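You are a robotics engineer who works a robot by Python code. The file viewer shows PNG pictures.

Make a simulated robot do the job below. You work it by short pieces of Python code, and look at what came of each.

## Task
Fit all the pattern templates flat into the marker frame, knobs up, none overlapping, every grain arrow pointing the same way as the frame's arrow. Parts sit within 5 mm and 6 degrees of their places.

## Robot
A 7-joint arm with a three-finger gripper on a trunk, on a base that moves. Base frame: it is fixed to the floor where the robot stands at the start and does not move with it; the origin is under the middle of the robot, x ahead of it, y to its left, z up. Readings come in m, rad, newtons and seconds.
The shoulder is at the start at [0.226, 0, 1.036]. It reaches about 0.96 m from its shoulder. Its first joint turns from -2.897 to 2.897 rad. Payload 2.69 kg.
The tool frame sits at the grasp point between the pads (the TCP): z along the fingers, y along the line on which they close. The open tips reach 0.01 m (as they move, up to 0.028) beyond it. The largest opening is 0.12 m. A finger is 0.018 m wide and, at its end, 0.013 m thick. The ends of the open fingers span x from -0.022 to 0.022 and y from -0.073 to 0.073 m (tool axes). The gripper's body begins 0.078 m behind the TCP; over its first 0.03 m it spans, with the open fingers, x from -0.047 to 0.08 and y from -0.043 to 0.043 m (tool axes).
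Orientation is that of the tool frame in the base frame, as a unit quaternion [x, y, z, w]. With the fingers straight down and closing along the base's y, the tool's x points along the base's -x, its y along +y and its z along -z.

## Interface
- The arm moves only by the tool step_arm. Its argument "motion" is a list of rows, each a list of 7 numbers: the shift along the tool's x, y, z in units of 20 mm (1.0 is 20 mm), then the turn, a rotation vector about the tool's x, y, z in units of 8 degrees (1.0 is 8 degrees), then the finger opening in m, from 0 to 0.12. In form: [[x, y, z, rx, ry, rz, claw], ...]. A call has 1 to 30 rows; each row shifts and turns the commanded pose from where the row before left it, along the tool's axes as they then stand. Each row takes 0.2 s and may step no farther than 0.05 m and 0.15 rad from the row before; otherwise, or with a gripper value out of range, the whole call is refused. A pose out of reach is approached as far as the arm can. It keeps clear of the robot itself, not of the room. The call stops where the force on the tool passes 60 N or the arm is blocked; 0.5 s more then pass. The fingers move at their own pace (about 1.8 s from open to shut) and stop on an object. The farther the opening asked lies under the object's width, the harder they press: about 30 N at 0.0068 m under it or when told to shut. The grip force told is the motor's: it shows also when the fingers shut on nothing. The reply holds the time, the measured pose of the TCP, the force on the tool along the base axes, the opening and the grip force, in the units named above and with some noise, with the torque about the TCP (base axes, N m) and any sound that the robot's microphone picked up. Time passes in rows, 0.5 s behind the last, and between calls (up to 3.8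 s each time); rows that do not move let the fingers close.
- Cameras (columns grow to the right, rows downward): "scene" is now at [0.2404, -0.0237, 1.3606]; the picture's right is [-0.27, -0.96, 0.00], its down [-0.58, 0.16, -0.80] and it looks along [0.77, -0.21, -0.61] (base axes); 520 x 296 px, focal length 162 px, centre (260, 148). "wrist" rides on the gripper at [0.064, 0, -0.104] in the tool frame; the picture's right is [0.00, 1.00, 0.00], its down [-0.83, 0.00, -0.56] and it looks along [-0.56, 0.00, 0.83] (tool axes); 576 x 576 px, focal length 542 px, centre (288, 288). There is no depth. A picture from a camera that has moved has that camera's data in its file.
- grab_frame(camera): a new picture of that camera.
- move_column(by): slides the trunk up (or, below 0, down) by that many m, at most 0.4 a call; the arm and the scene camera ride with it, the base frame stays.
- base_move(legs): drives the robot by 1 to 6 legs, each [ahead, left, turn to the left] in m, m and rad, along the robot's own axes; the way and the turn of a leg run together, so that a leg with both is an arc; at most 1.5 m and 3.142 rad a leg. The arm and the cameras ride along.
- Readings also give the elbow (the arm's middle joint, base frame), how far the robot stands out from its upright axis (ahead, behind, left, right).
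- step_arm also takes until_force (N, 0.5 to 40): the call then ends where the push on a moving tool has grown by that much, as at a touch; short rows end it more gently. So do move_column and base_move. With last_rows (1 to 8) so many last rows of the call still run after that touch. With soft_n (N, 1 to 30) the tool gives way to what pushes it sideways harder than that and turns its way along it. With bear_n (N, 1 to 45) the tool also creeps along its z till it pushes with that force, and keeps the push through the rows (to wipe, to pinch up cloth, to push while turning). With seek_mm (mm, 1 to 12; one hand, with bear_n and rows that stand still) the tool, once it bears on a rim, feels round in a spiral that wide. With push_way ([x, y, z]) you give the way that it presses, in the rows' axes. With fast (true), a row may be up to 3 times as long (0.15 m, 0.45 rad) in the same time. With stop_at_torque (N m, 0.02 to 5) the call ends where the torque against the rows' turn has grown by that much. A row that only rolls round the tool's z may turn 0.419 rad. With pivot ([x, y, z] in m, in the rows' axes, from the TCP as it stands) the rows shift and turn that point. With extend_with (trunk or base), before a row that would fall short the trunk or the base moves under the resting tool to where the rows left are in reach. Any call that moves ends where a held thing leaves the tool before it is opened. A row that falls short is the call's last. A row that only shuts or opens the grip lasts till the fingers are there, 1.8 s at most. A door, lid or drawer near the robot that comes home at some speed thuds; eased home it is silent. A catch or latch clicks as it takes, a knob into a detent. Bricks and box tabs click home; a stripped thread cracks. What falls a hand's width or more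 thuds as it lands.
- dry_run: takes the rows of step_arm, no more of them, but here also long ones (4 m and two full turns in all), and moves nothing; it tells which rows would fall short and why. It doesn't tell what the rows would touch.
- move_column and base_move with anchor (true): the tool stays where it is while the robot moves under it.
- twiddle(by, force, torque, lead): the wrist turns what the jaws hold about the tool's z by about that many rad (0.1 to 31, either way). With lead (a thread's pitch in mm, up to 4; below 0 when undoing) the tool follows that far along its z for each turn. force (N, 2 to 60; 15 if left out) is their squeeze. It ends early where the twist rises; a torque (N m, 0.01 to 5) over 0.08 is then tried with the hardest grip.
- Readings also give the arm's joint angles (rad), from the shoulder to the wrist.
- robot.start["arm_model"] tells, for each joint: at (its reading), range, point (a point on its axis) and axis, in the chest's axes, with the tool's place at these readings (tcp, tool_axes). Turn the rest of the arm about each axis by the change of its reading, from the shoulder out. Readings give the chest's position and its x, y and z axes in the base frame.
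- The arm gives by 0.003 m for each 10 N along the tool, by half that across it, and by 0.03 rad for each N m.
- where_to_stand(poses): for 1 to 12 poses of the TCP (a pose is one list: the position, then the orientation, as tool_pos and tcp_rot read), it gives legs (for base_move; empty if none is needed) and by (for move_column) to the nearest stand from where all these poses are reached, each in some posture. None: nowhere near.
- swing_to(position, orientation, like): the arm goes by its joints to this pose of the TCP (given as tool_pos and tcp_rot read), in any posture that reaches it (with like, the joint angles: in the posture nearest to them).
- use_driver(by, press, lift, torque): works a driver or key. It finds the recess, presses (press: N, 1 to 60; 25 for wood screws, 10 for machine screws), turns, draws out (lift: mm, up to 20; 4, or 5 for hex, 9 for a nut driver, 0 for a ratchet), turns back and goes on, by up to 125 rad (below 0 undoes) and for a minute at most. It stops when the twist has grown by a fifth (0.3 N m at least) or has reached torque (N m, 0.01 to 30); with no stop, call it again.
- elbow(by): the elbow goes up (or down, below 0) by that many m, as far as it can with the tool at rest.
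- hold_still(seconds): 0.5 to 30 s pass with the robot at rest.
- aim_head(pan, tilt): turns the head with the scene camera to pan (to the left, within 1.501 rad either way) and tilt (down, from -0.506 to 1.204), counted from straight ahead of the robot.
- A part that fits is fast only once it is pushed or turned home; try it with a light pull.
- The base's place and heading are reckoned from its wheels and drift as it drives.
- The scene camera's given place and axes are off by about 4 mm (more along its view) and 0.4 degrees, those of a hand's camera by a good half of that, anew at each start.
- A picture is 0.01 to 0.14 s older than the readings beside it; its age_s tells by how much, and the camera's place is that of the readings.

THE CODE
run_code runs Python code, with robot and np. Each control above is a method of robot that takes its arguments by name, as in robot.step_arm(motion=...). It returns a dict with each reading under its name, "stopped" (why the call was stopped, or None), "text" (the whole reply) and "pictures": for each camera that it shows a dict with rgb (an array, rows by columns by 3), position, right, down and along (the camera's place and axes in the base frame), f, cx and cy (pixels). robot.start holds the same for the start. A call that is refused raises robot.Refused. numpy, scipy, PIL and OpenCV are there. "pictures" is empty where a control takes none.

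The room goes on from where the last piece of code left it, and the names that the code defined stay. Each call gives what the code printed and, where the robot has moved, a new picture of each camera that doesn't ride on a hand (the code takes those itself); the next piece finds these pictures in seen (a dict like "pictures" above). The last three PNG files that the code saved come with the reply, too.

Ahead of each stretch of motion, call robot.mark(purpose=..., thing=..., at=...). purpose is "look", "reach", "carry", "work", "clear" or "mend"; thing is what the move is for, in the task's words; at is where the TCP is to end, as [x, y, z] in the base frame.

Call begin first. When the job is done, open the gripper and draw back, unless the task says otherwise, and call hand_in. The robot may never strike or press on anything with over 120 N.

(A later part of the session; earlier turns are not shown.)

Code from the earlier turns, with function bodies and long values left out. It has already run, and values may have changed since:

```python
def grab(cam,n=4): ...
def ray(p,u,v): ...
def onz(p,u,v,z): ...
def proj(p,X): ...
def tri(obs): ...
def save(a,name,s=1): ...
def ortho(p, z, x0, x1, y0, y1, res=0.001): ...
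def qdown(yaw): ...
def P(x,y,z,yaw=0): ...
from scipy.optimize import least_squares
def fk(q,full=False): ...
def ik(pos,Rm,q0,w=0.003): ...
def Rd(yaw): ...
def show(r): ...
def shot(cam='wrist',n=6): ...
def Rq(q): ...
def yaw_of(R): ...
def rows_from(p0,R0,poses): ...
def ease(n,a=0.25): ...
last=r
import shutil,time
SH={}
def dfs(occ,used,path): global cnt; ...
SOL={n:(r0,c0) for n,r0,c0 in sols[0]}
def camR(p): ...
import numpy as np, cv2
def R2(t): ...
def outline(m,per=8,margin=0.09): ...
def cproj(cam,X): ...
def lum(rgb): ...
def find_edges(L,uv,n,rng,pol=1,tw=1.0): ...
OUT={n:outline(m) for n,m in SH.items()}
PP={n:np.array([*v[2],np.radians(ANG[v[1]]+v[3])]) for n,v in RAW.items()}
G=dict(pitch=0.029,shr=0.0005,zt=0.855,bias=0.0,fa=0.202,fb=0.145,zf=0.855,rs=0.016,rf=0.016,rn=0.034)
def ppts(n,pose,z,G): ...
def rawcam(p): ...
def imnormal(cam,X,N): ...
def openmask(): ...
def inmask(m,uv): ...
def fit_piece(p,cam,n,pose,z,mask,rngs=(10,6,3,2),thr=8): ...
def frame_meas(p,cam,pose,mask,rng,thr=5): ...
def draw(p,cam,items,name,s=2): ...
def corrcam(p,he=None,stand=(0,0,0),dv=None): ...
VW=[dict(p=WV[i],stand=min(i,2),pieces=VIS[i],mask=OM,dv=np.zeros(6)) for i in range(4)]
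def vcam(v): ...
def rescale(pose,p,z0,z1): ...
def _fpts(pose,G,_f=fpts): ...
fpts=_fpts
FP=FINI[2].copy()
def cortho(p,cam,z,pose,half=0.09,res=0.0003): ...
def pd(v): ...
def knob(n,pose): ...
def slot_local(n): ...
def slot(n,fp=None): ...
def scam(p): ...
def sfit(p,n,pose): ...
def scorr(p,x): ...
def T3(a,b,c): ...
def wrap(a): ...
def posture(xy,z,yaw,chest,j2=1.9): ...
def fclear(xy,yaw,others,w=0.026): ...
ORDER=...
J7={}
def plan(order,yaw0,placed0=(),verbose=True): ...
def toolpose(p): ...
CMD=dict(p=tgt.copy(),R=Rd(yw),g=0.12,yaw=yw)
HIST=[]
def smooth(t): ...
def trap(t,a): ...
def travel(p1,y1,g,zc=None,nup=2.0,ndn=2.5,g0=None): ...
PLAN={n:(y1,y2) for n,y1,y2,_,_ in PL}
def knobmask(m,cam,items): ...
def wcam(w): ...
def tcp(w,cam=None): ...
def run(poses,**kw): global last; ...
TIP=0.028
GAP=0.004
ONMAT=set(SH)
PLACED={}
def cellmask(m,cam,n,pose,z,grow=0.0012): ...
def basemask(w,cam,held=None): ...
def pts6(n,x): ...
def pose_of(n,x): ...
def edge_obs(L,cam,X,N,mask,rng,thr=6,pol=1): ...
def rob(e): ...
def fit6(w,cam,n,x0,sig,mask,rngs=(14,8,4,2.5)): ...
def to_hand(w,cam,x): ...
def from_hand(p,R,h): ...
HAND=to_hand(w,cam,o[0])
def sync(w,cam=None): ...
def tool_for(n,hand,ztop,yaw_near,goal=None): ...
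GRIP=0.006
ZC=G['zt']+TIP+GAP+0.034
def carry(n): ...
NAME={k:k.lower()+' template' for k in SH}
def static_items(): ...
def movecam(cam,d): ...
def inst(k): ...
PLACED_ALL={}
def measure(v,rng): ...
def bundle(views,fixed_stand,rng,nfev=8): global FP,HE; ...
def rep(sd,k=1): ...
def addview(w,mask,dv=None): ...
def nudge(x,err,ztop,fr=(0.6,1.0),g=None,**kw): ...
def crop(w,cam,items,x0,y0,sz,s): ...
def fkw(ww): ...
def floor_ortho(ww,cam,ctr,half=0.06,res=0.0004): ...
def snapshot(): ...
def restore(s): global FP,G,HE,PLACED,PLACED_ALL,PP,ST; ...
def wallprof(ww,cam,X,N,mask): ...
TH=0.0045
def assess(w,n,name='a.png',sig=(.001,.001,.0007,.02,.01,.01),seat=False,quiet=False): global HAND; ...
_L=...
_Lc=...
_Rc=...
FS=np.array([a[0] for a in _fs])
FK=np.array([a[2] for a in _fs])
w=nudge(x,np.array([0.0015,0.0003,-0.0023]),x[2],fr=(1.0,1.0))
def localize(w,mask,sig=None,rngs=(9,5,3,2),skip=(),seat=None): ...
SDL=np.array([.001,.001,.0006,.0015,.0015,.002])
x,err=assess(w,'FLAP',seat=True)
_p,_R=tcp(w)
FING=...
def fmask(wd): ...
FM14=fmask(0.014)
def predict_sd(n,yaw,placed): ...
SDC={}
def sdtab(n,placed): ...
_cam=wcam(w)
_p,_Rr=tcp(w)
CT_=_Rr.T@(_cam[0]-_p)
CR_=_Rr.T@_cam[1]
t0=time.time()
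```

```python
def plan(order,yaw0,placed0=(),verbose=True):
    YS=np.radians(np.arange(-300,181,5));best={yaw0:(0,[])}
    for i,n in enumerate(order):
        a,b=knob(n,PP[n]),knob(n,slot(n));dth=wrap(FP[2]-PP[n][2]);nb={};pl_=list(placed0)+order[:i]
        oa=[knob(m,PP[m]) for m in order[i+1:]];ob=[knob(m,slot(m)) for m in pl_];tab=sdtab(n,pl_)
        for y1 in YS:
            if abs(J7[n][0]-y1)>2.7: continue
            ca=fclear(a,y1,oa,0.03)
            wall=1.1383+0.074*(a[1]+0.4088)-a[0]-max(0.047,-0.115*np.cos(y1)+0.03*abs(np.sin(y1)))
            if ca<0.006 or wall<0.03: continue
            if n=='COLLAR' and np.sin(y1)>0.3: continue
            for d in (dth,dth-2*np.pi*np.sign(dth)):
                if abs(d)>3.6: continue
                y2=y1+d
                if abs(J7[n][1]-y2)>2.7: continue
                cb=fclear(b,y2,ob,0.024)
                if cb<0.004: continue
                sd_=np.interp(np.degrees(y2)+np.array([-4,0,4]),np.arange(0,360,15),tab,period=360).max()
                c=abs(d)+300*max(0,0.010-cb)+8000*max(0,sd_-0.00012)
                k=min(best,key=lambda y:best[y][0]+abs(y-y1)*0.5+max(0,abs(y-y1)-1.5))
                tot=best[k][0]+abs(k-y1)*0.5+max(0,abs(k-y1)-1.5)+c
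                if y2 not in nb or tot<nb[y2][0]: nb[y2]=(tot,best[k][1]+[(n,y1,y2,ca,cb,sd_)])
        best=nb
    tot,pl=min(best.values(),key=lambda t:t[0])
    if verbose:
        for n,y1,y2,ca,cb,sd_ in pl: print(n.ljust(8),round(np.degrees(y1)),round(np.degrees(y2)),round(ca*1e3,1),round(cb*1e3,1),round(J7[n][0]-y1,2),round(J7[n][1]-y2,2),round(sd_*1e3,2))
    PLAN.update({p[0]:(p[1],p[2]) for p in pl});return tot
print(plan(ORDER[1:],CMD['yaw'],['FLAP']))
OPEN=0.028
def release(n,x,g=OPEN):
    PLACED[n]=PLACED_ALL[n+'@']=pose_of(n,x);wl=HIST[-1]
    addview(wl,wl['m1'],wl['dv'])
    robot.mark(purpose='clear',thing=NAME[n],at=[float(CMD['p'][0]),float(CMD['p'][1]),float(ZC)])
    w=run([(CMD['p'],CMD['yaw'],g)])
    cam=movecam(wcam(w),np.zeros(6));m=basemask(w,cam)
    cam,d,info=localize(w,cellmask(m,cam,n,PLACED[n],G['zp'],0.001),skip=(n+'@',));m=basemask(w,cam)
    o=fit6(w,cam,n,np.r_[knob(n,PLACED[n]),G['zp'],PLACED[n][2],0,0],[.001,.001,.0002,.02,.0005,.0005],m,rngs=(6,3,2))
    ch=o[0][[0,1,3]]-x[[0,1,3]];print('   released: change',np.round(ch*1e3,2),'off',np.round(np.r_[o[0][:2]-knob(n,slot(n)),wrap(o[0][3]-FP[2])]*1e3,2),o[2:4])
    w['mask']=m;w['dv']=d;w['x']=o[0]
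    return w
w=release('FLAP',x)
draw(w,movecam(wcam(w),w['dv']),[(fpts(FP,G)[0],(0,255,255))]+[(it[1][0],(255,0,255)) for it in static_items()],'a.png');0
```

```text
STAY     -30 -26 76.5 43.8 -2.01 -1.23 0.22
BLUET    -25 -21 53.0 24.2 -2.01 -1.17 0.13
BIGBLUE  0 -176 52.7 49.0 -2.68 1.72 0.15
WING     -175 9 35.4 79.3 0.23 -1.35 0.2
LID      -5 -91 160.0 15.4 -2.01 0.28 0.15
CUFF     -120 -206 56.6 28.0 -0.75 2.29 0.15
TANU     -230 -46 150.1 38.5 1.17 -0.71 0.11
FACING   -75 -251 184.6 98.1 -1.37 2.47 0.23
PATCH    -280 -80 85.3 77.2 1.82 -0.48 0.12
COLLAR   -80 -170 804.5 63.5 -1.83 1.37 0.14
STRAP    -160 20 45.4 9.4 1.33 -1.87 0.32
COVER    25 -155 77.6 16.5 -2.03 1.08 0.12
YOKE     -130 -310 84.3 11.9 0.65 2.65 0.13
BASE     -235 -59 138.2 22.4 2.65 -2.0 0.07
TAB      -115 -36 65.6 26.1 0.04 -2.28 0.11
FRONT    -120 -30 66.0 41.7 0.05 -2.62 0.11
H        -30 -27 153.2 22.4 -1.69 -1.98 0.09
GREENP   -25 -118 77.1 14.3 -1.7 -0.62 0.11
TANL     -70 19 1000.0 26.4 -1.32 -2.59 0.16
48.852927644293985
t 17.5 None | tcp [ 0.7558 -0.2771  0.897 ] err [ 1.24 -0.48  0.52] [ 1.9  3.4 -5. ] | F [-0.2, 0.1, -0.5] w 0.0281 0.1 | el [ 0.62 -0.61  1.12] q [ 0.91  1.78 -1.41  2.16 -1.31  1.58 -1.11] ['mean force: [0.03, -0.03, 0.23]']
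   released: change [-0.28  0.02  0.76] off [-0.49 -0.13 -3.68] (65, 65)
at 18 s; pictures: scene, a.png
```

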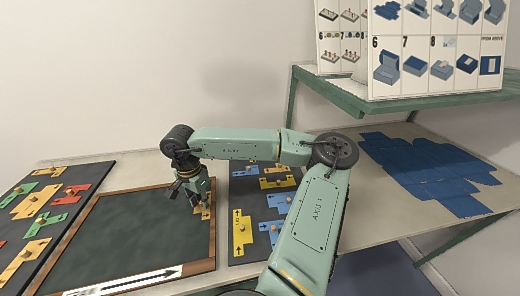

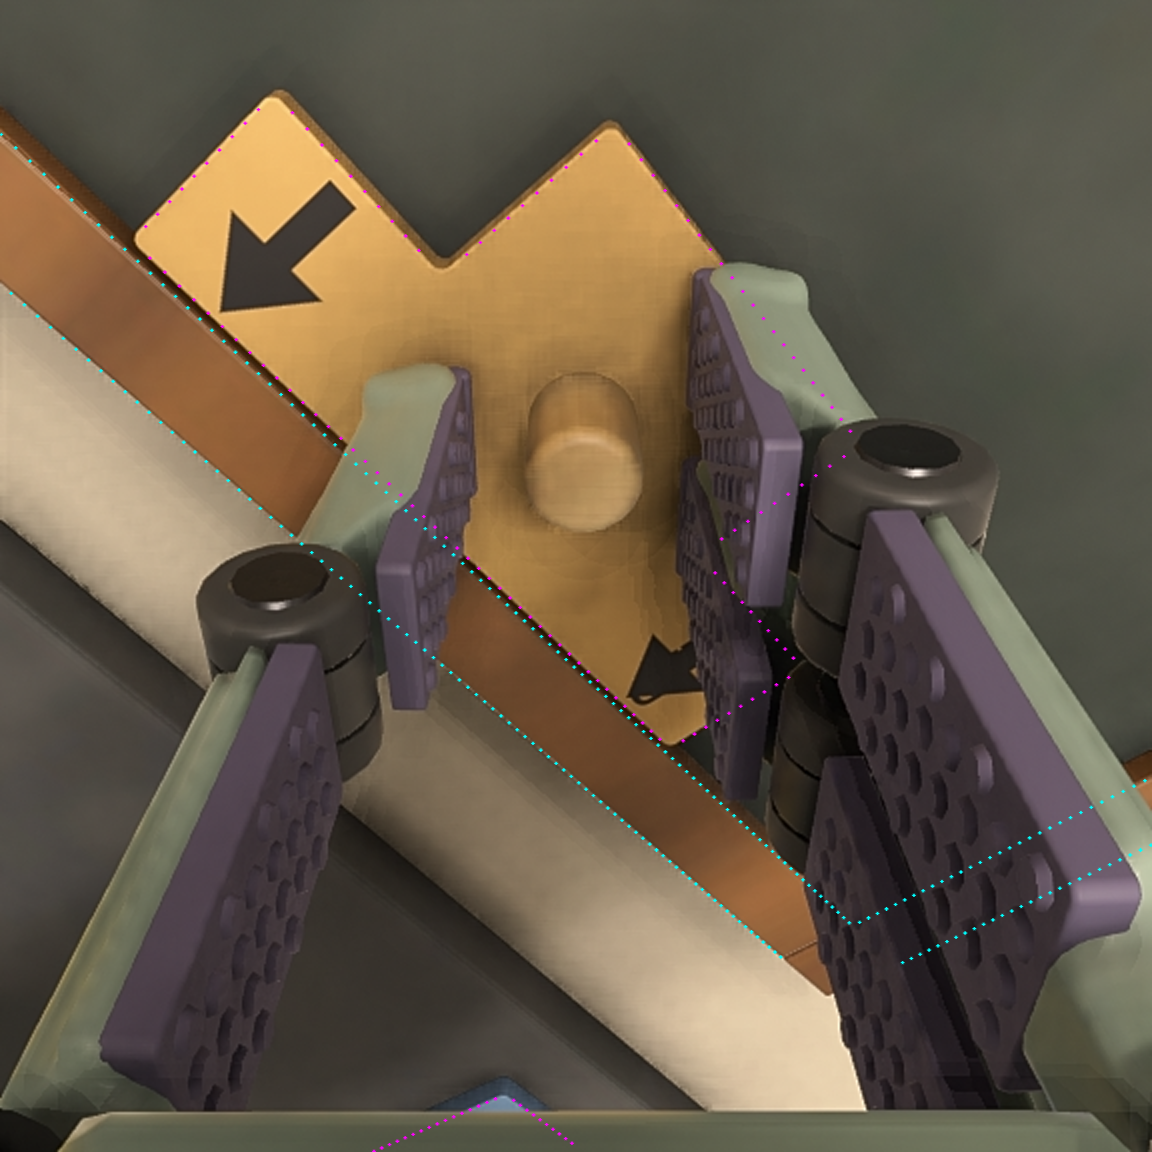

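```python
PLACED['FLAP']=PLACED_ALL['FLAP@']=pose_of('FLAP',(x+w['x'])/2)
HOFF=np.array([-0.0007,0.0005])   # where the knob settles in the hand
def reach(n,high=0.0):
    y=PLAN[n][0];a=knob(n,PP[n]);p1=np.r_[a-Rd(y)[:2,:2]@HOFF,G['zt']+TIP+GAP+high]
    robot.mark(purpose='reach',thing=NAME[n],at=[float(p1[0]),float(p1[1]),float(p1[2]-high)])
    ps=travel(p1,y,OPEN,zc=ZC,nup=2.0,ndn=3 if high<0.01 else 1.5)
    return run(ps)
def locate(w,n,name='a.png'):
    """where the knob stands against the fingers"""
    cam=wcam(w);m=basemask(w,cam);x0=np.r_[knob(n,PP[n]),G['zt'],PP[n][2],0,0]
    o=fit6(w,cam,n,x0,[.003,.003,.0006,.03,.002,.002],m,rngs=(16,8,4,2.5));h=to_hand(w,cam,o[0])
    print('   locate',n,o[2:4],round(o[4],2),'vs map',np.round((o[0]-x0)[:4]*1e3,2),'in hand',np.round(h[0]*1e3,2))
    if name: draw(w,cam,[(pts6(n,o[0])[0],(0,0,255))],name)
    w['mask']=m;return o[0],h
def grip(n,xo,h):
    global HAND
    R=Rd(CMD['yaw']);d=R@(h[0]-np.r_[HOFF,TIP+GAP]);p0=CMD['p'].copy();y=CMD['yaw']
    if abs(d[2])>0.004: ps=[(p0+np.r_[d[:2]*min(1,2*s),d[2]*s],y,OPEN) for s in(0.3,0.75,1.0)]+[(p0+d,y,GRIP)]
    elif np.linalg.norm(d[:2])>0.0012 or abs(d[2])>0.0015: ps=[(p0+d,y,GRIP),(p0+d,y,GRIP)]
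    else: ps=[(p0,y,GRIP)]
    w=run(ps);cam=wcam(w);p_,R_=tcp(w);k=p_+R_@np.r_[HOFF,TIP+GAP]
    m=knobmask(basemask(w,cam,n),cam,[(k[:2],G['zt'])])
    o=fit6(w,cam,n,np.r_[k[:2],G['zt'],xo[3],0,0],[.001,.001,.001,.05,.005,.005],m);HAND=to_hand(w,cam,o[0])
    print('   gripped',o[2:4],round(o[4],2),'hand',np.round(HAND[0]*1e3,2),'turned',round((o[0][3]-xo[3])*1e3,1),'tilt',np.round(o[0][4:]*1e3,1))
    assert 0.012<last['gripper_width']<0.016 and o[2]>0.7*o[3]
    return w
w=reach('STAY');xo,h=locate(w,'STAY')
```

```text
t 20.4 None | tcp [ 0.8737 -0.4671  0.9013] err [-0.43  0.53  0.52] [-3.6  3.  -0.6] | F [-0.7, 0.5, -0.9] w 0.0281 0.0 | el [ 0.57 -0.66  1.09] q [ 1.09  1.69 -1.42  1.72 -1.43  1.7  -1.97] []
   locate STAY (94, 94) 0.07 vs map [ 0.21  0.35  0.41 -1.08] in hand [-1.37  0.82 32.11]
at 20 s; pictures: scene, a.png
```

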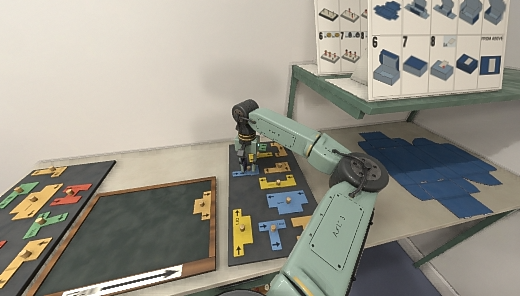

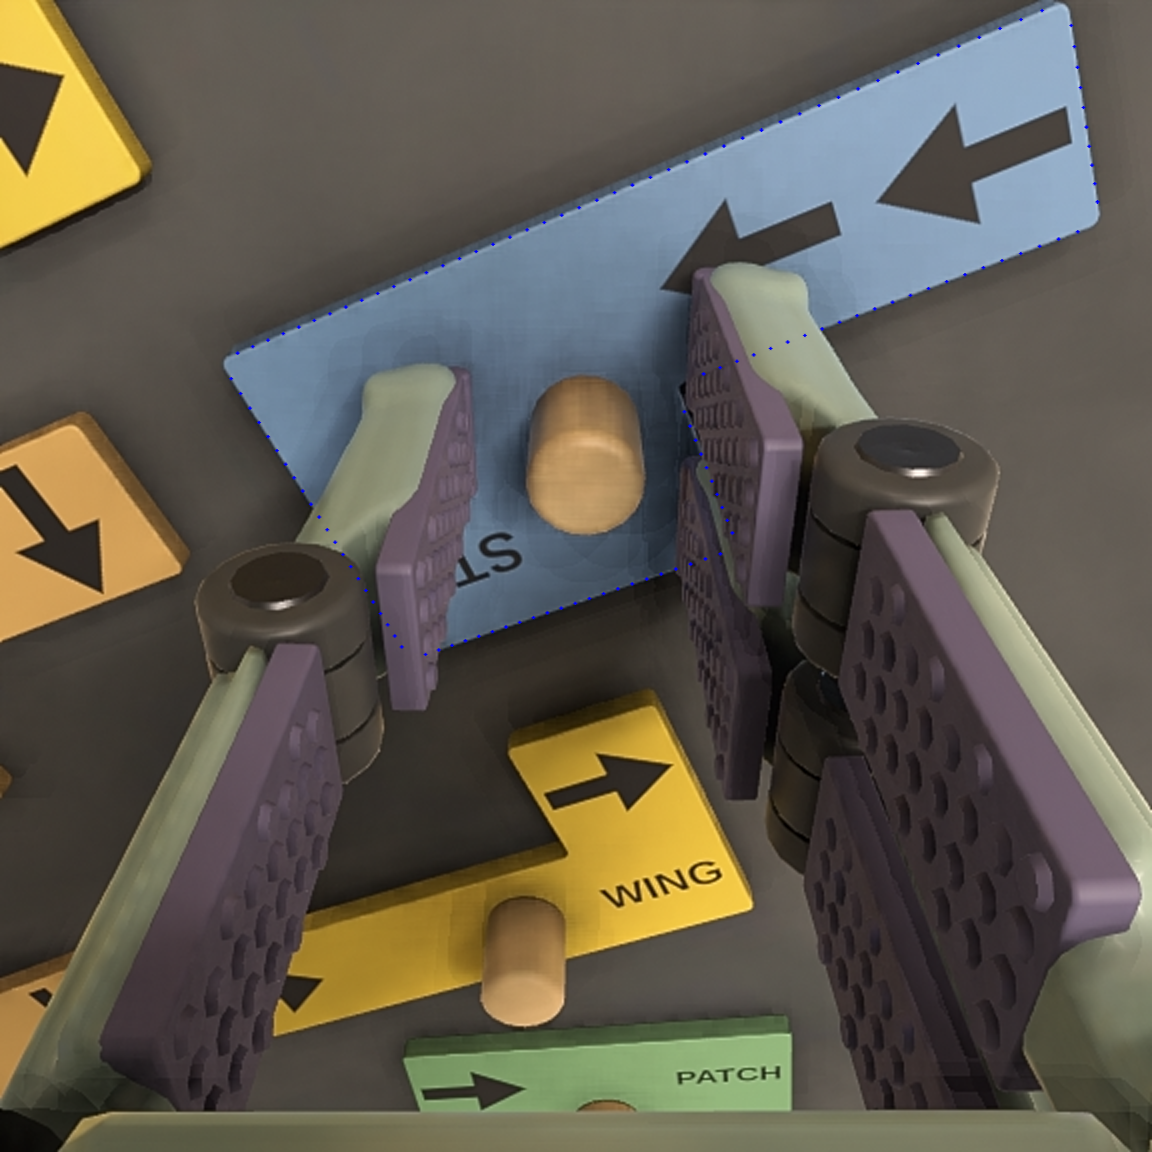

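```python
OWN={}
for n_,(r0,c0) in SOL.items():
    for rr,c in zip(*np.nonzero(SH[n_])): OWN[r0+rr,c0+c]=n_
NB={}
for n_ in SH:
    P_,N_=OUT[n_];q=P_+slot_local(n_)/G['pitch']+0.3*N_
    NB[n_]=np.array([OWN.get((int(np.floor(5-b)),int(np.floor(a+7))),'F') for a,b in q])
def gaps(n,pose):
    """gap at each edge sample to the frame or the neighbour (as it lies; else at its place)"""
    X0,N=ppts(n,slot(n),0,G);X0=X0[:,:2];N=N[:,:2]
    def disp(m,ps): s=slot(m);return (X0-s[:2])@R2(ps[2]-s[2]).T+ps[:2]-X0
    g=np.where(NB[n]=='F',G['shr']+0.0004,2*G['shr'])-(disp(n,pose)*N).sum(1)
    for m in set(NB[n])&set(PLACED):
        if m!=n: g=g+(NB[n]==m)*(disp(m,PLACED[m])*N).sum(1)
    return g,np.array([m=='F' or (m in PLACED) for m in NB[n]])
def GOAL(n):
    s=slot(n)
    def f(d):
        g,real=gaps(n,s+d*[1e-3,1e-3,1e-2]);return np.r_[np.exp(-g/0.0012)*np.where(real,1,0.7),0.3*d]
    return s+least_squares(f,np.zeros(3)).x*[1e-3,1e-3,1e-2]
def mingap(n,x):
    g,real=gaps(n,pose_of(n,x));return g[real].min() if real.any() else 0.002
HOV=0.0025
def carry(n):
    p1,y1=tool_for(n,HAND,G['zf']+TH+HOV,PLAN[n][1],GOAL(n))
    robot.mark(purpose='carry',thing=NAME[n],at=[float(p1[0]),float(p1[1]),float(p1[2]-HOV-0.005)])
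    ONMAT.discard(n);ps=travel(p1,y1,GRIP,zc=ZC,nup=2.5,ndn=3)
    if len(ps)<30: ps.append(ps[-1])
    if len(ps)>30:
        k=len(ps)-24;rows=rows_from(CMD['p'],CMD['R'],[(p,Rd(y),g) for p,y,g in ps[:k]]);raise RuntimeError(len(ps))
    return run(ps)
def look(w,n,**kw):
    x,err=assess(w,n,**kw);cam=movecam(wcam(w),w['dv'])
    print('      min gap %.2f'%(mingap(n,x)*1e3),'vis-cmd',np.round((tcp(w,cam)[0]-w['cmd']['p'])*1e3,2),'vis-fk',np.round((tcp(w,cam)[0]-fkw(w)[0])*1e3,2));return x,err
addview(w,w['mask'])
w=grip('STAY',xo,h);w=carry('STAY');x,err=look(w,'STAY')
```

```text
t 21.3 None | tcp [ 0.8736 -0.4672  0.9013] err [-0.5   0.51  0.45] [-3.8  2.7 -0.6] | F [-0.7, -0.3, 0.4] w 0.0144 22.0 | el [ 0.57 -0.65  1.09] q [ 1.09  1.69 -1.42  1.72 -1.43  1.7  -1.97] ['mean force: [0.31, -0.23, 0.04]']
   gripped (92, 92) 0.05 hand [-1.48  0.38 32.01] turned -19.5 tilt [-2.6 -1.3]
t 24.5 None | tcp [ 0.6997 -0.2319  0.9041] err [-0.74 -0.97 -0.86] [-1.8 -0.1 -0.1] | F [0.0, 0.2, 0.2] w 0.0144 22.1 | el [ 0.64 -0.59  1.12] q [ 0.81  1.8  -1.36  2.28 -1.26  1.58 -1.21] []
   held (90, 90) 0.06 hand [-1.5  0.4 32. ] loc [-0.2  1.7  0.3 -0.4  0.6 -1.3] {'FLAP@': (81, 0.08), 'FRi': (76, 0.22), 'FRo': (59, 0.14), 'FFi': (17, 0.09)}
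   -> STAY off [-1.1   0.57 -0.71] sd [0.12 0.12 0.2  0.88] over seat 7.15 tilt [-1.4 -4.7]
      min gap 2.05 vis-cmd [-1.08  0.64 -0.6 ] vis-fk [-2.7  -0.99  1.1 ]
at 25 s; pictures: scene, a.png
```

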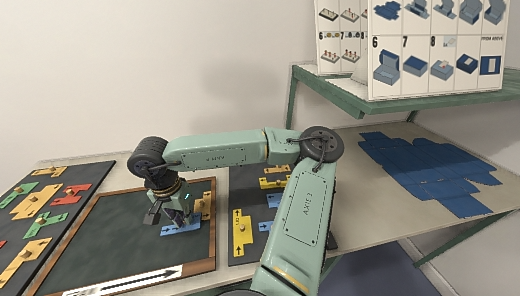

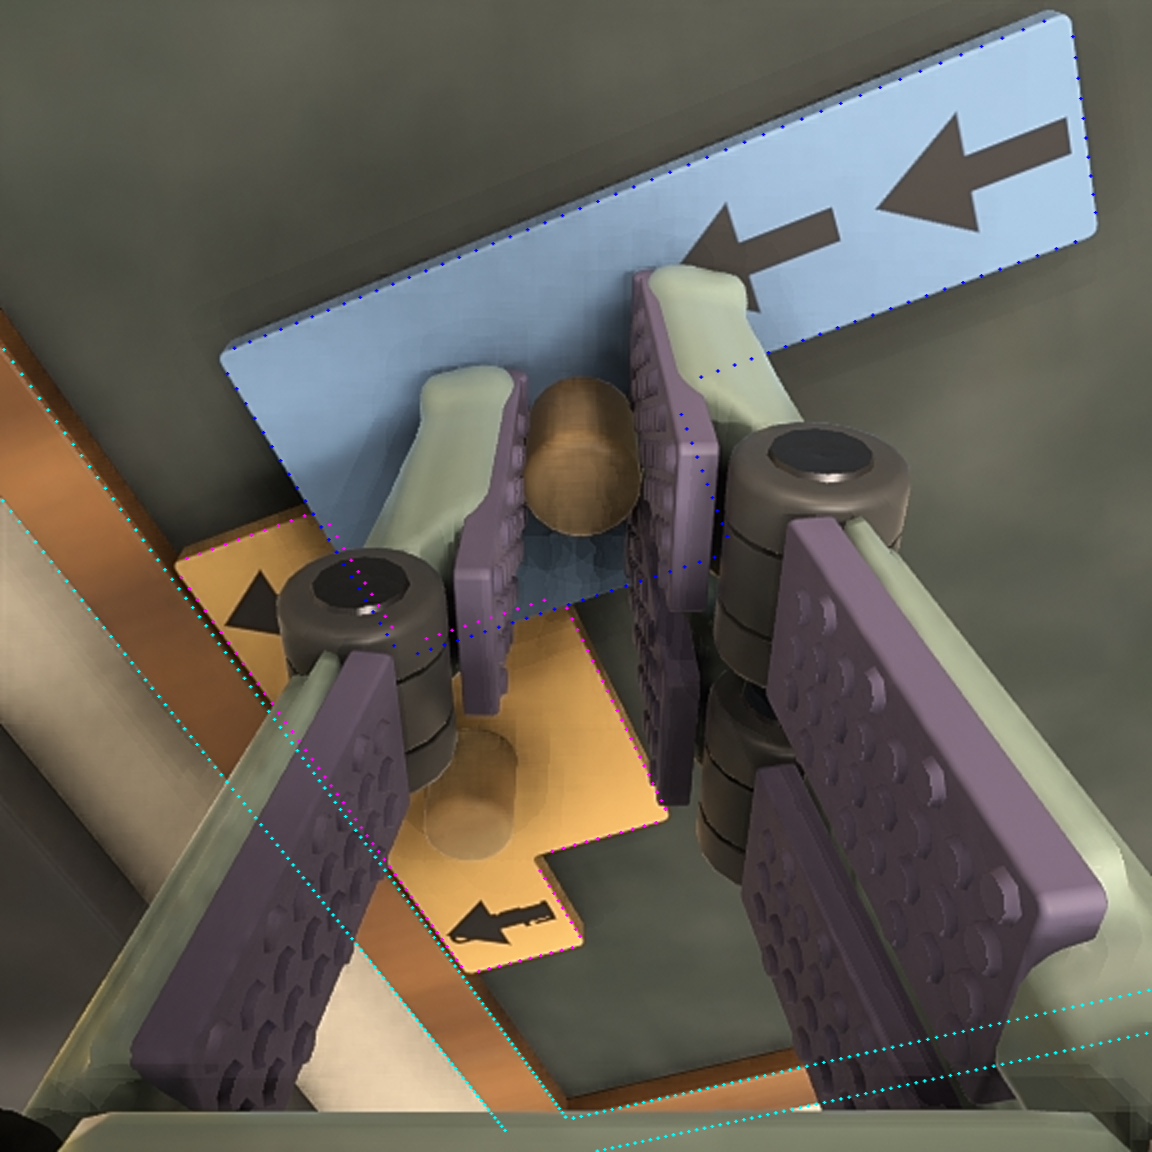

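```python
SDV=np.array([.0008]*3+[.0012]*3)
addview(w,w['mask'],w['dv'])
w=nudge(x,err*[0.6,1,1],G['zp']-0.0002,fr=(0.25,0.65,1.0,1.0),until_force=8);x,err=look(w,'STAY')
```

```text
t 25.5 None | tcp [ 0.7001 -0.2309  0.8975] err [-0.97  0.59 -0.15] [-0.8  0.1 -2.7] | F [0.1, 0.3, -0.4] w 0.0144 22.4 | el [ 0.64 -0.59  1.12] q [ 0.81  1.79 -1.38  2.28 -1.28  1.57 -1.21] []
   held (92, 92) 0.05 hand [-1.5  0.4 32. ] loc [ 0.4  0.5  0.3 -0.9  0.8 -0.3] {'FLAP@': (86, 0.06), 'FRi': (69, 0.28), 'FRo': (51, 0.11), 'FFi': (3, 0.23)}
   -> STAY off [-0.01  0.32 -1.57] sd [0.12 0.11 0.19 0.94] over seat 0.52 tilt [-1.1 -4.8]
      min gap 1.45 vis-cmd [-0.63  0.95  0.13] vis-fk [-2.46 -0.75  1.52]
at 26 s; pictures: scene, a.png
```

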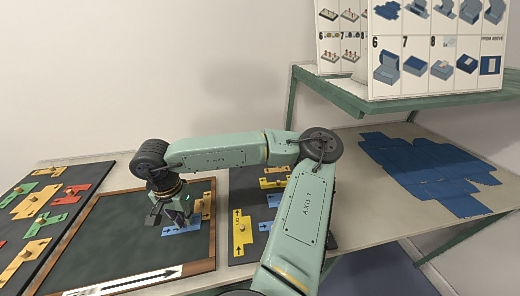

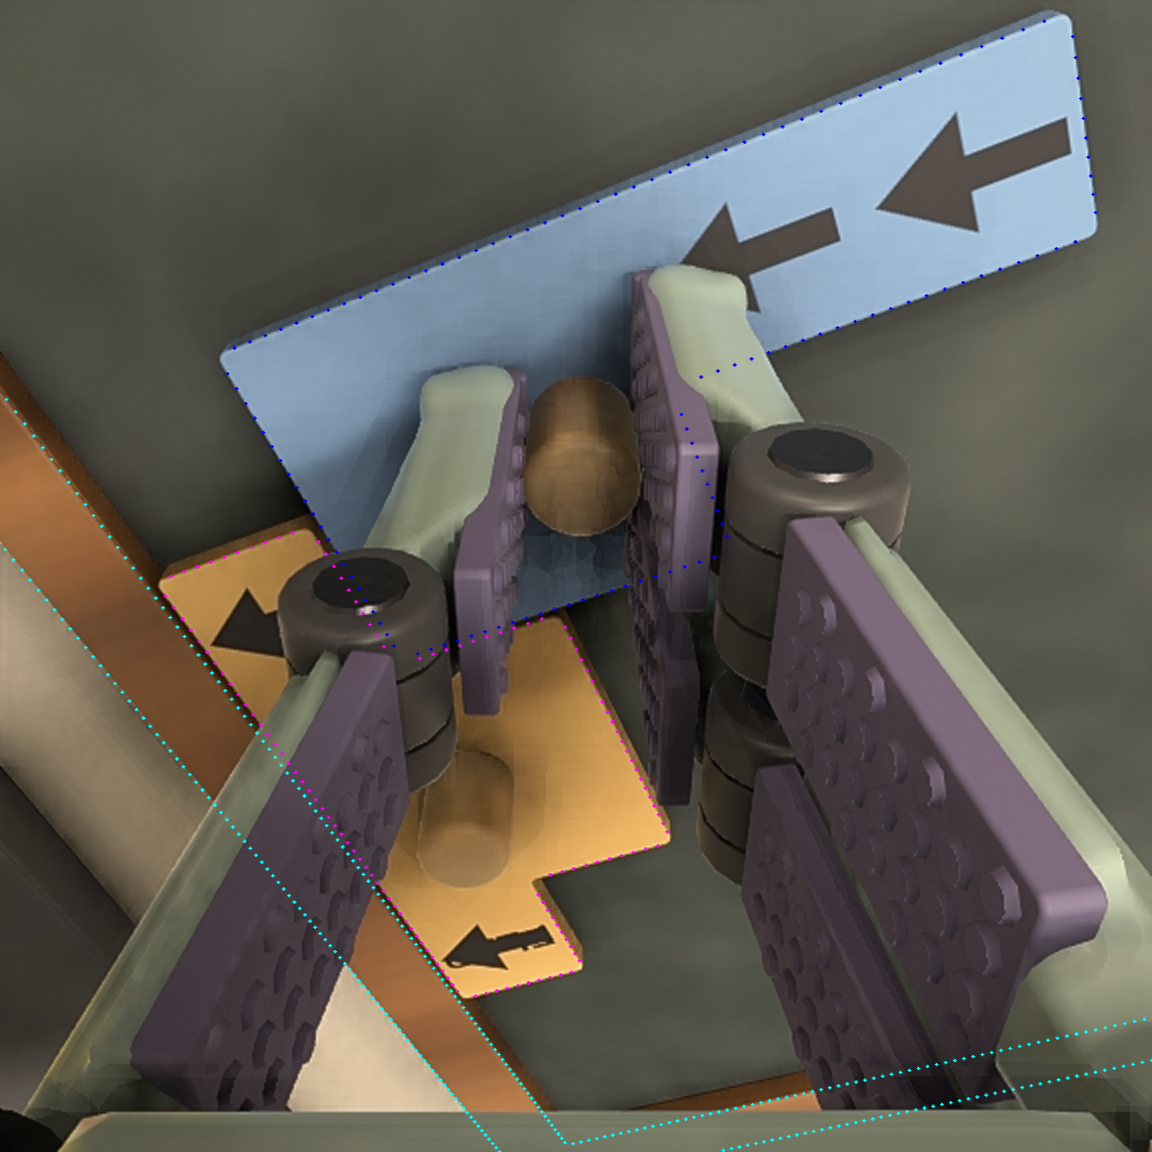

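```python
def release(n,x,err=None,g=OPEN):
    p=CMD['p'].copy();y=CMD['yaw'];ps=[];dz=x[2]-G['zp'];x=x.copy()
    if dz>0.00035 or err is not None:
        d=np.r_[np.zeros(2) if err is None else -err[:2],-max(dz,0)-0.0001];p=p+d;y-=0 if err is None else err[2];ps=[(p,y,GRIP)];x[:2]+=d[:2];x[3]-=0 if err is None else err[2]
    PLACED[n]=PLACED_ALL[n+'@']=pose_of(n,x)
    robot.mark(purpose='clear',thing=NAME[n],at=[float(p[0]),float(p[1]),float(ZC)])
    w=run(ps+[(p,y,g)])
    cam=wcam(w);cam,d,info=localize(w,basemask(w,cam));m=basemask(w,cam)
    for _ in range(2):
        o=fit6(w,cam,n,np.r_[knob(n,PLACED[n]),G['zp'],PLACED[n][2],0,0],[.001,.001,.0002,.02,.0005,.0005],m,rngs=(5,3,2))
        PLACED[n]=PLACED_ALL[n+'@']=pose_of(n,o[0])
        if _==0: cam,d,info=localize(w,m,skip=(n+'@',))
    w['mask']=m;w['dv']=d;addview(w,m,d)
    sd=bundle(VW,2,2,nfev=6);xx=np.r_[knob(n,PLACED[n]),PLACED[n][2]]
    print('   released: change',np.round((xx-x[[0,1,3]])*1e3,2),o[2:4],'dv',np.round(VW[-1]['dv']*1e3,1),round(VW[-1]['med'],2))
    status();w['sd']=sd
    draw(w,vcam(VW[-1]),[(fpts(FP,G)[0],(0,255,255))]+[(it[1][0],(255,0,255)) for it in static_items()],'r.png')
    return w
def offs(n): s=slot(n);return np.r_[PLACED[n][:2]-s[:2],wrap(PLACED[n][2]-s[2])]
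def status(): print('   placed:',' '.join('%s(%.1f %.1f %.0f)'%(k,*(offs(k)*1e3)) for k in PLACED))
w=release('STAY',x,err*0.6);rep(w['sd'])
w=reach('BLUET',high=0.022);xo,h=locate(w,'BLUET')
```

```text
t 26.2 None | tcp [ 0.7016 -0.2317  0.896 ] err [ 0.54 -0.01 -1.04] [-0.7  0.4 -2. ] | F [-0.5, -0.8, -0.4] w 0.028 0.1 | el [ 0.64 -0.58  1.12] q [ 0.81  1.79 -1.38  2.29 -1.28  1.57 -1.21] []
   released: change [ 0.73 -0.41  5.97] (92, 92) dv [-0.5  0.4  0.5 -0.3 -0.4 -0.5] 0.07
   placed: FLAP(0.1 -0.6 -4) STAY(0.0 -0.1 1)
{'pitch': (27.93, 0.05), 'shr': (0.74, 0.03), 'zt': (869.48, 0.98), 'bias': (148.48, 44.99), 'fa': (196.25, 0.3), 'fb': (140.43, 0.21), 'zf': (866.49, 0.98), 'rs': (15.4, 0.05), 'rf': (15.64, 0.08), 'zp': (865.52, 0.93)}
HE [-0.61 -0.31 -1.25  0.59  0.82  3.3   0.65] [0.63 0.78 0.97 0.83 1.01 1.17 1.54] FP [ 0.7377 -0.1075 -1.6287]
  dv [-0.51  0.45  0.55 -0.27 -0.38 -0.53] 0.07
t 28.9 None | tcp [ 0.6093 -0.484   0.9225] err [-0.8   0.5  -0.93] [-0.8  0.6 -4. ] | F [-0.4, 0.0, -0.2] w 0.028 0.1 | el [ 0.33 -0.71  1.1 ] q [ 1.78  1.72 -1.17  2.5  -1.15  1.68 -1.94] []
   locate BLUET (42, 42) 0.05 vs map [-1.52  0.61 -0.63 -3.58] in hand [-0.01  0.34 53.7 ]
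at 29 s; pictures: scene, r.png, a.png
```

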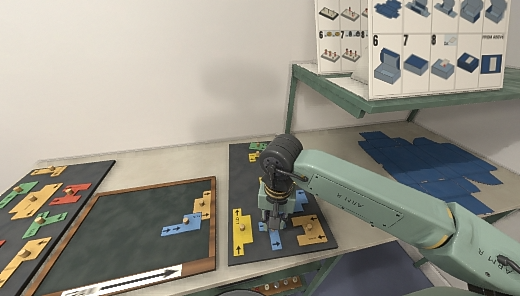

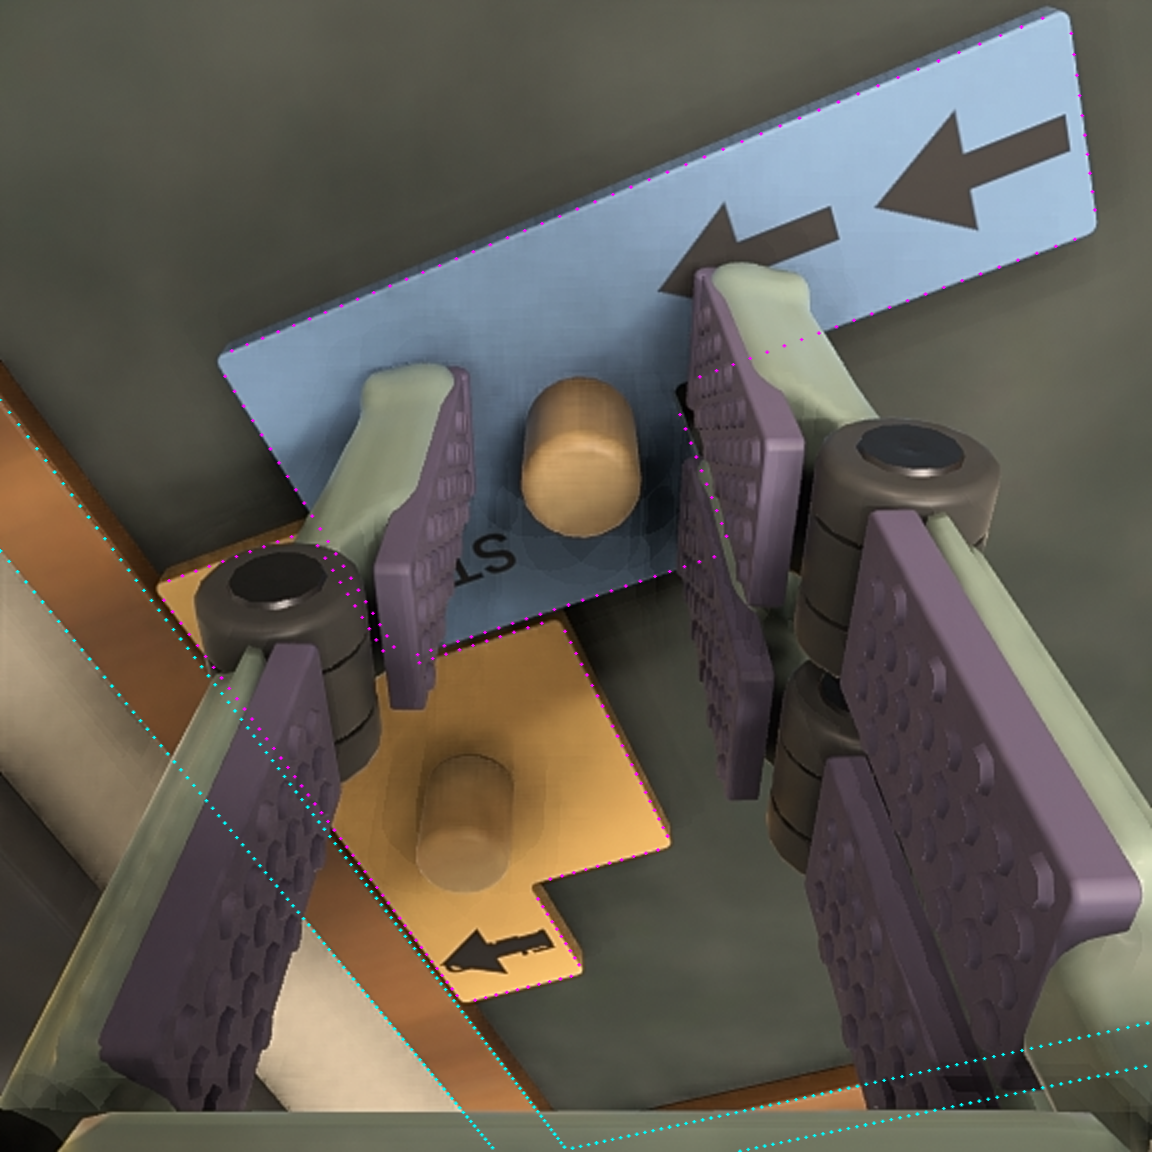

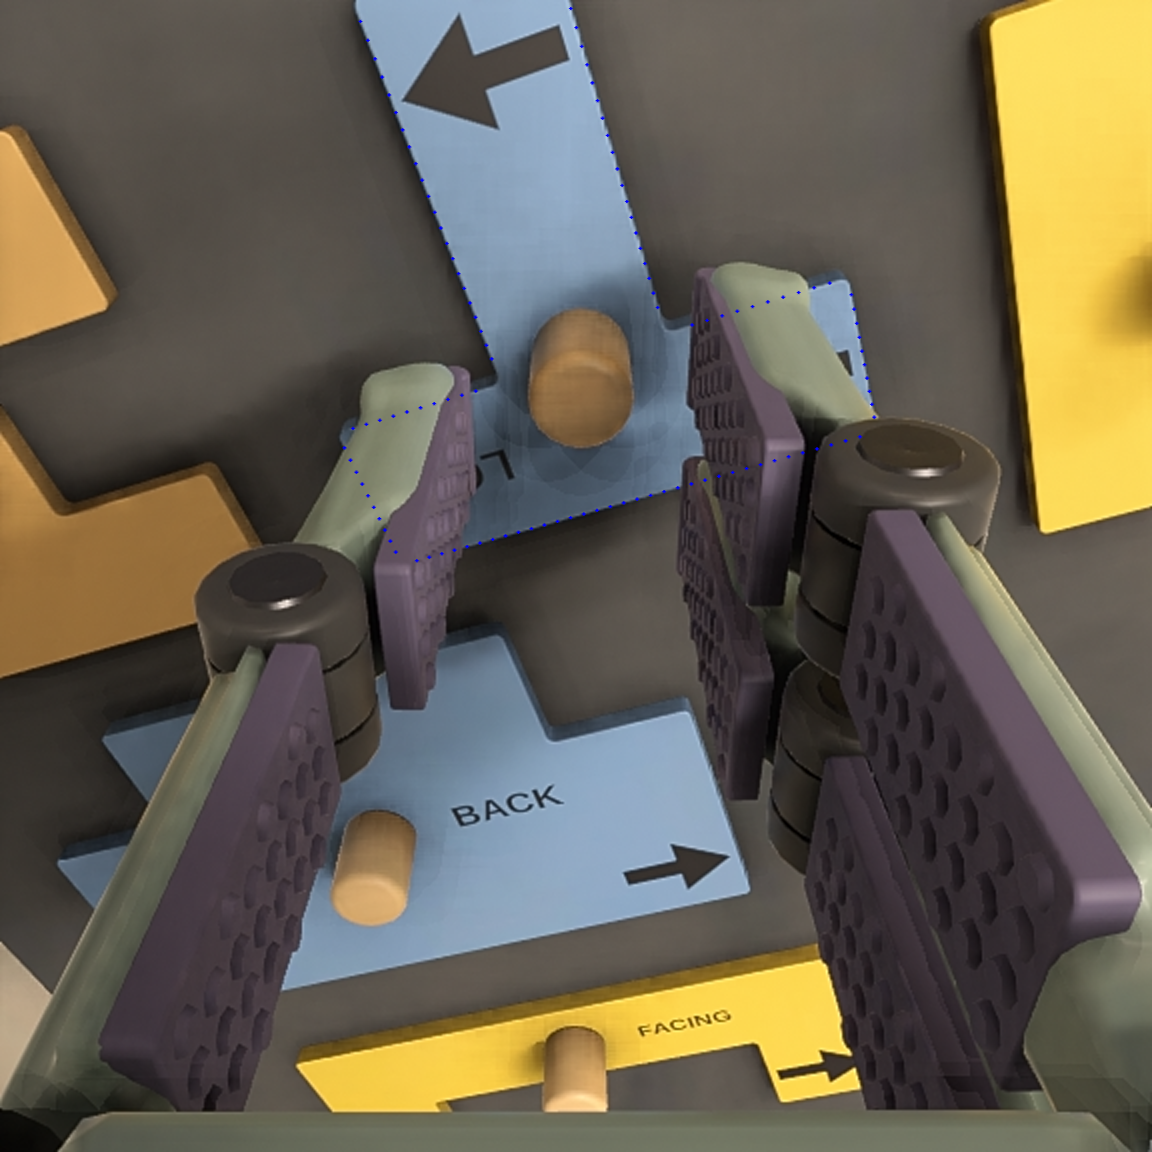

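```python
NAME['BIGBLUE']='back template'
PP['BLUET']=pose_of('BLUET',xo);addview(w,w['mask'])
w=grip('BLUET',xo,h);sd=bundle(VW,2,4);sd=bundle(VW,2,2);status();w=carry('BLUET');x,err=look(w,'BLUET')
```

```text
t 30.8 None | tcp [ 0.6091 -0.4836  0.9022] err [-0.25  0.79  0.43] [-1.2  1.3  0.8] | F [0.3, 0.0, -0.3] w 0.0141 19.6 | el [ 0.33 -0.71  1.09] q [ 1.79  1.7  -1.24  2.52 -1.23  1.65 -1.93] []
   gripped (41, 41) 0.06 hand [-0.49  0.53 32.04] turned -15.4 tilt [ 0.8 -0.4]
   placed: FLAP(0.2 -0.7 -4) STAY(0.1 -0.1 1)
t 33.8 None | tcp [ 0.6457 -0.228   0.9089] err [-0.53  0.46  2.5 ] [-3.1 -3.2 -0.2] | F [-0.1, -0.1, -0.3] w 0.0141 19.4 | el [ 0.63 -0.59  1.15] q [ 0.84  1.85 -1.31  2.43 -1.2   1.52 -1.17] []
   held (35, 35) 0.07 hand [-0.5  0.5 32. ] loc [ 0.3 -0.9 -0.6  1.1  0.8 -1.5] {'FLAP@': (100, -0.03), 'STAY@': (49, -0.04), 'FRi': (77, 0.03), 'FRo': (57, -0.14), 'FNi': (21, -0.1)}
   -> BLUET off [-0.32 -0.48 -1.89] sd [0.04 0.08 0.08 0.63] over seat 9.90 tilt [-0.6 -3.8]
      min gap 0.81 vis-cmd [-0.37 -0.4   1.86] vis-fk [-2.06 -0.79  2.8 ]
at 34 s; pictures: scene, a.png
```

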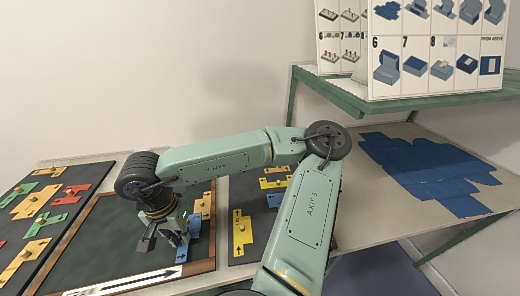

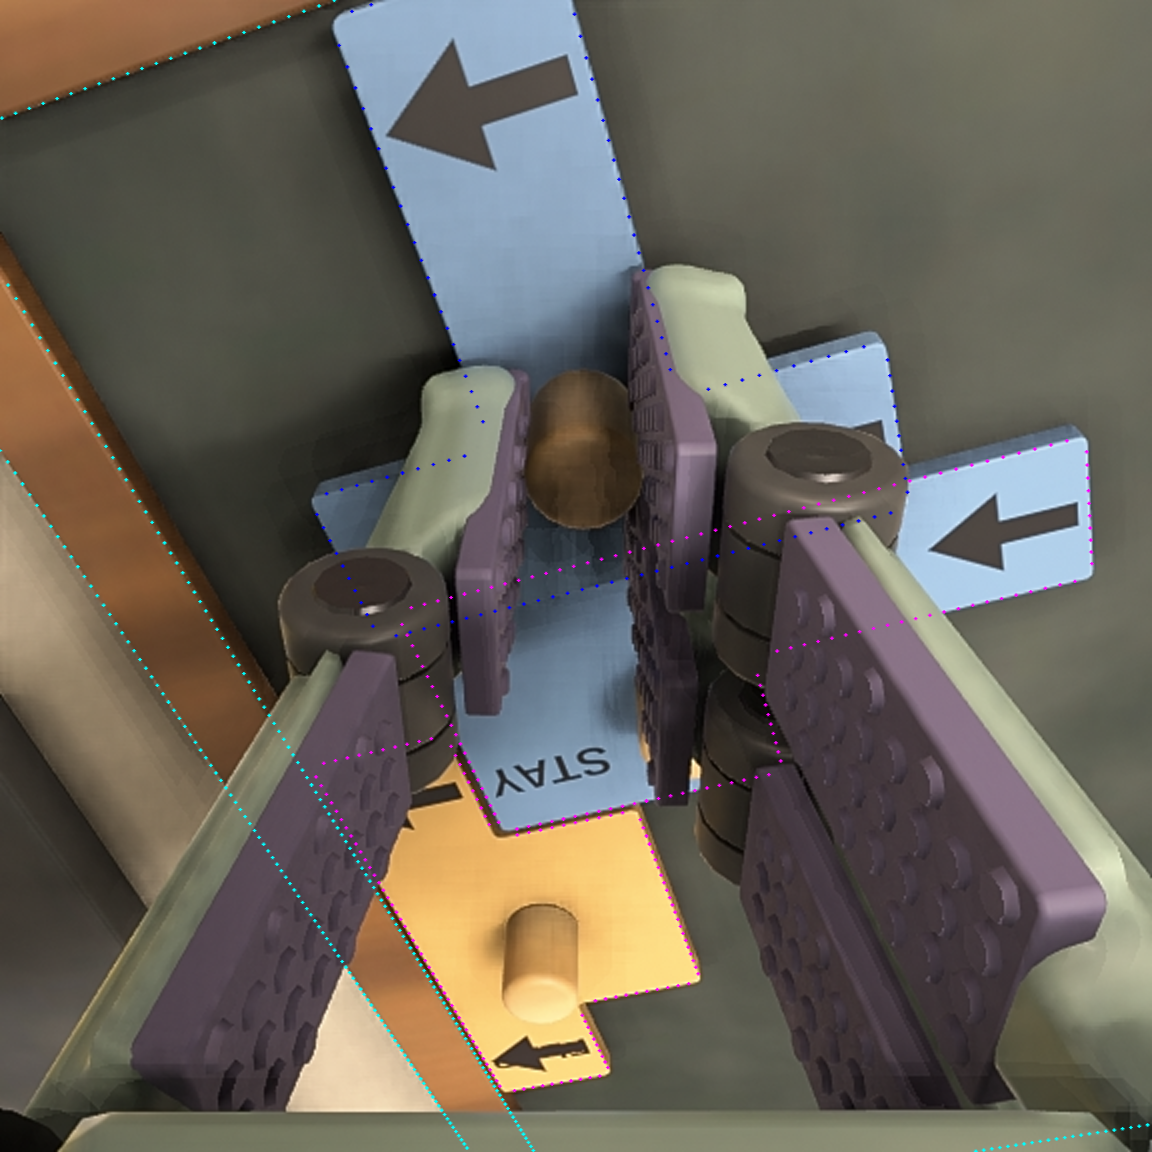

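```python
for ww in HIST[-7:]: print(ww['r']['time_s'],ww['r']['chest position'],ww['r']['trunk travel left (down, up)'],ww['r']['tool_pos'],ww['cmd']['p'],np.round((fkw(ww)[0]-ww['cmd']['p'])*1e3,1),ww['age_s'])
def reshot():
    w=shot(n=3);w.update({k:HIST[-1][k] for k in('r','cmd','stand')});return w
w2=reshot();print(w2['position'],w['position']);look(w2,'BLUET',name=None);0
```

```text
21.3 [0.2756, -0.3549, 1.0373] [-0.613, 0.0] [0.8765, -0.467, 0.9001] [ 0.8741 -0.4677  0.9008] [ 1.5  0.3 -1.3] 0.024
24.5 [0.2756, -0.3549, 1.0373] [-0.613, 0.0] [0.703, -0.2288, 0.9036] [ 0.7004 -0.2309  0.905 ] [ 1.6  1.6 -1.7] 0.016
25.5 [0.2756, -0.3549, 1.0373] [-0.613, 0.0] [0.7028, -0.2311, 0.8949] [ 0.7011 -0.2315  0.8977] [ 1.8  1.7 -1.4] 0.014
26.2 [0.2756, -0.3549, 1.0373] [-0.613, 0.0] [0.7029, -0.2303, 0.8949] [ 0.7011 -0.2317  0.897 ] [ 2.1  1.7 -1.8] 0.046
28.9 [0.2756, -0.3552, 1.0348] [-0.613, 0.0] [0.6115, -0.4839, 0.9231] [ 0.6101 -0.4845  0.9235] [ 0.3  0.5 -1.6] 0.039
30.8 [0.2751, -0.3558, 1.0369] [-0.613, 0.0] [0.6102, -0.4837, 0.8996] [ 0.6094 -0.4844  0.9018] [ 1.1  0.1 -1.5] 0.034
33.8 [0.2758, -0.3553, 1.0373] [-0.613, 0.0] [0.6471, -0.2289, 0.9066] [ 0.6462 -0.2285  0.9064] [ 1.7  0.4 -0.9] 0.027
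[ 0.5858 -0.2061  1.0105] [ 0.5858 -0.2061  1.0105]
   held (35, 35) 0.07 hand [-0.5  0.5 32. ] loc [ 0.3 -0.9 -0.6  1.   0.8 -1.5] {'FLAP@': (100, -0.02), 'STAY@': (49, -0.04), 'FRi': (77, 0.04), 'FRo': (57, -0.14), 'FNi': (21, -0.09)}
   -> BLUET off [-0.32 -0.47 -1.94] sd [0.04 0.08 0.08 0.63] over seat 9.90 tilt [-0.9 -3.5]
      min gap 0.82 vis-cmd [-0.38 -0.39  1.85] vis-fk [-2.06 -0.78  2.79]
at 34 s; pictures: none, as the robot has not moved
```

```python
addview(w,w['mask'],w['dv'])
w=nudge(x,err*[0.6,1,1],G['zp']-0.0004,fr=(0.25,0.6,0.9,1.0,1.0),until_force=8);x,err=look(w,'BLUET')
```

```text
t 35.0 None | tcp [ 0.6466 -0.229   0.8998] err [ 0.18 -1.02  3.68] [-1.  -3.6 -3.9] | F [-1.2, 0.4, 4.5] w 0.0141 19.8 | el [ 0.63 -0.59  1.14] q [ 0.84  1.84 -1.34  2.44 -1.23  1.51 -1.17] []
   held (41, 41) 0.06 hand [-0.4  0.5 32. ] loc [-0.1 -0.3 -0.9  0.   1.3  1.2] {'FLAP@': (85, -0.02), 'STAY@': (54, -0.09), 'FRi': (65, -0.15), 'FRo': (47, -0.04), 'FNi': (20, -0.08)}
   -> BLUET off [ 0.23 -0.75 -1.65] sd [0.04 0.08 0.08 0.67] over seat 0.41 tilt [ 1.3 -2.1]
      min gap 1.23 vis-cmd [ 0.01 -1.19  2.7 ] vis-fk [-2.42 -0.65  2.53]
at 35 s; pictures: scene, a.png
```

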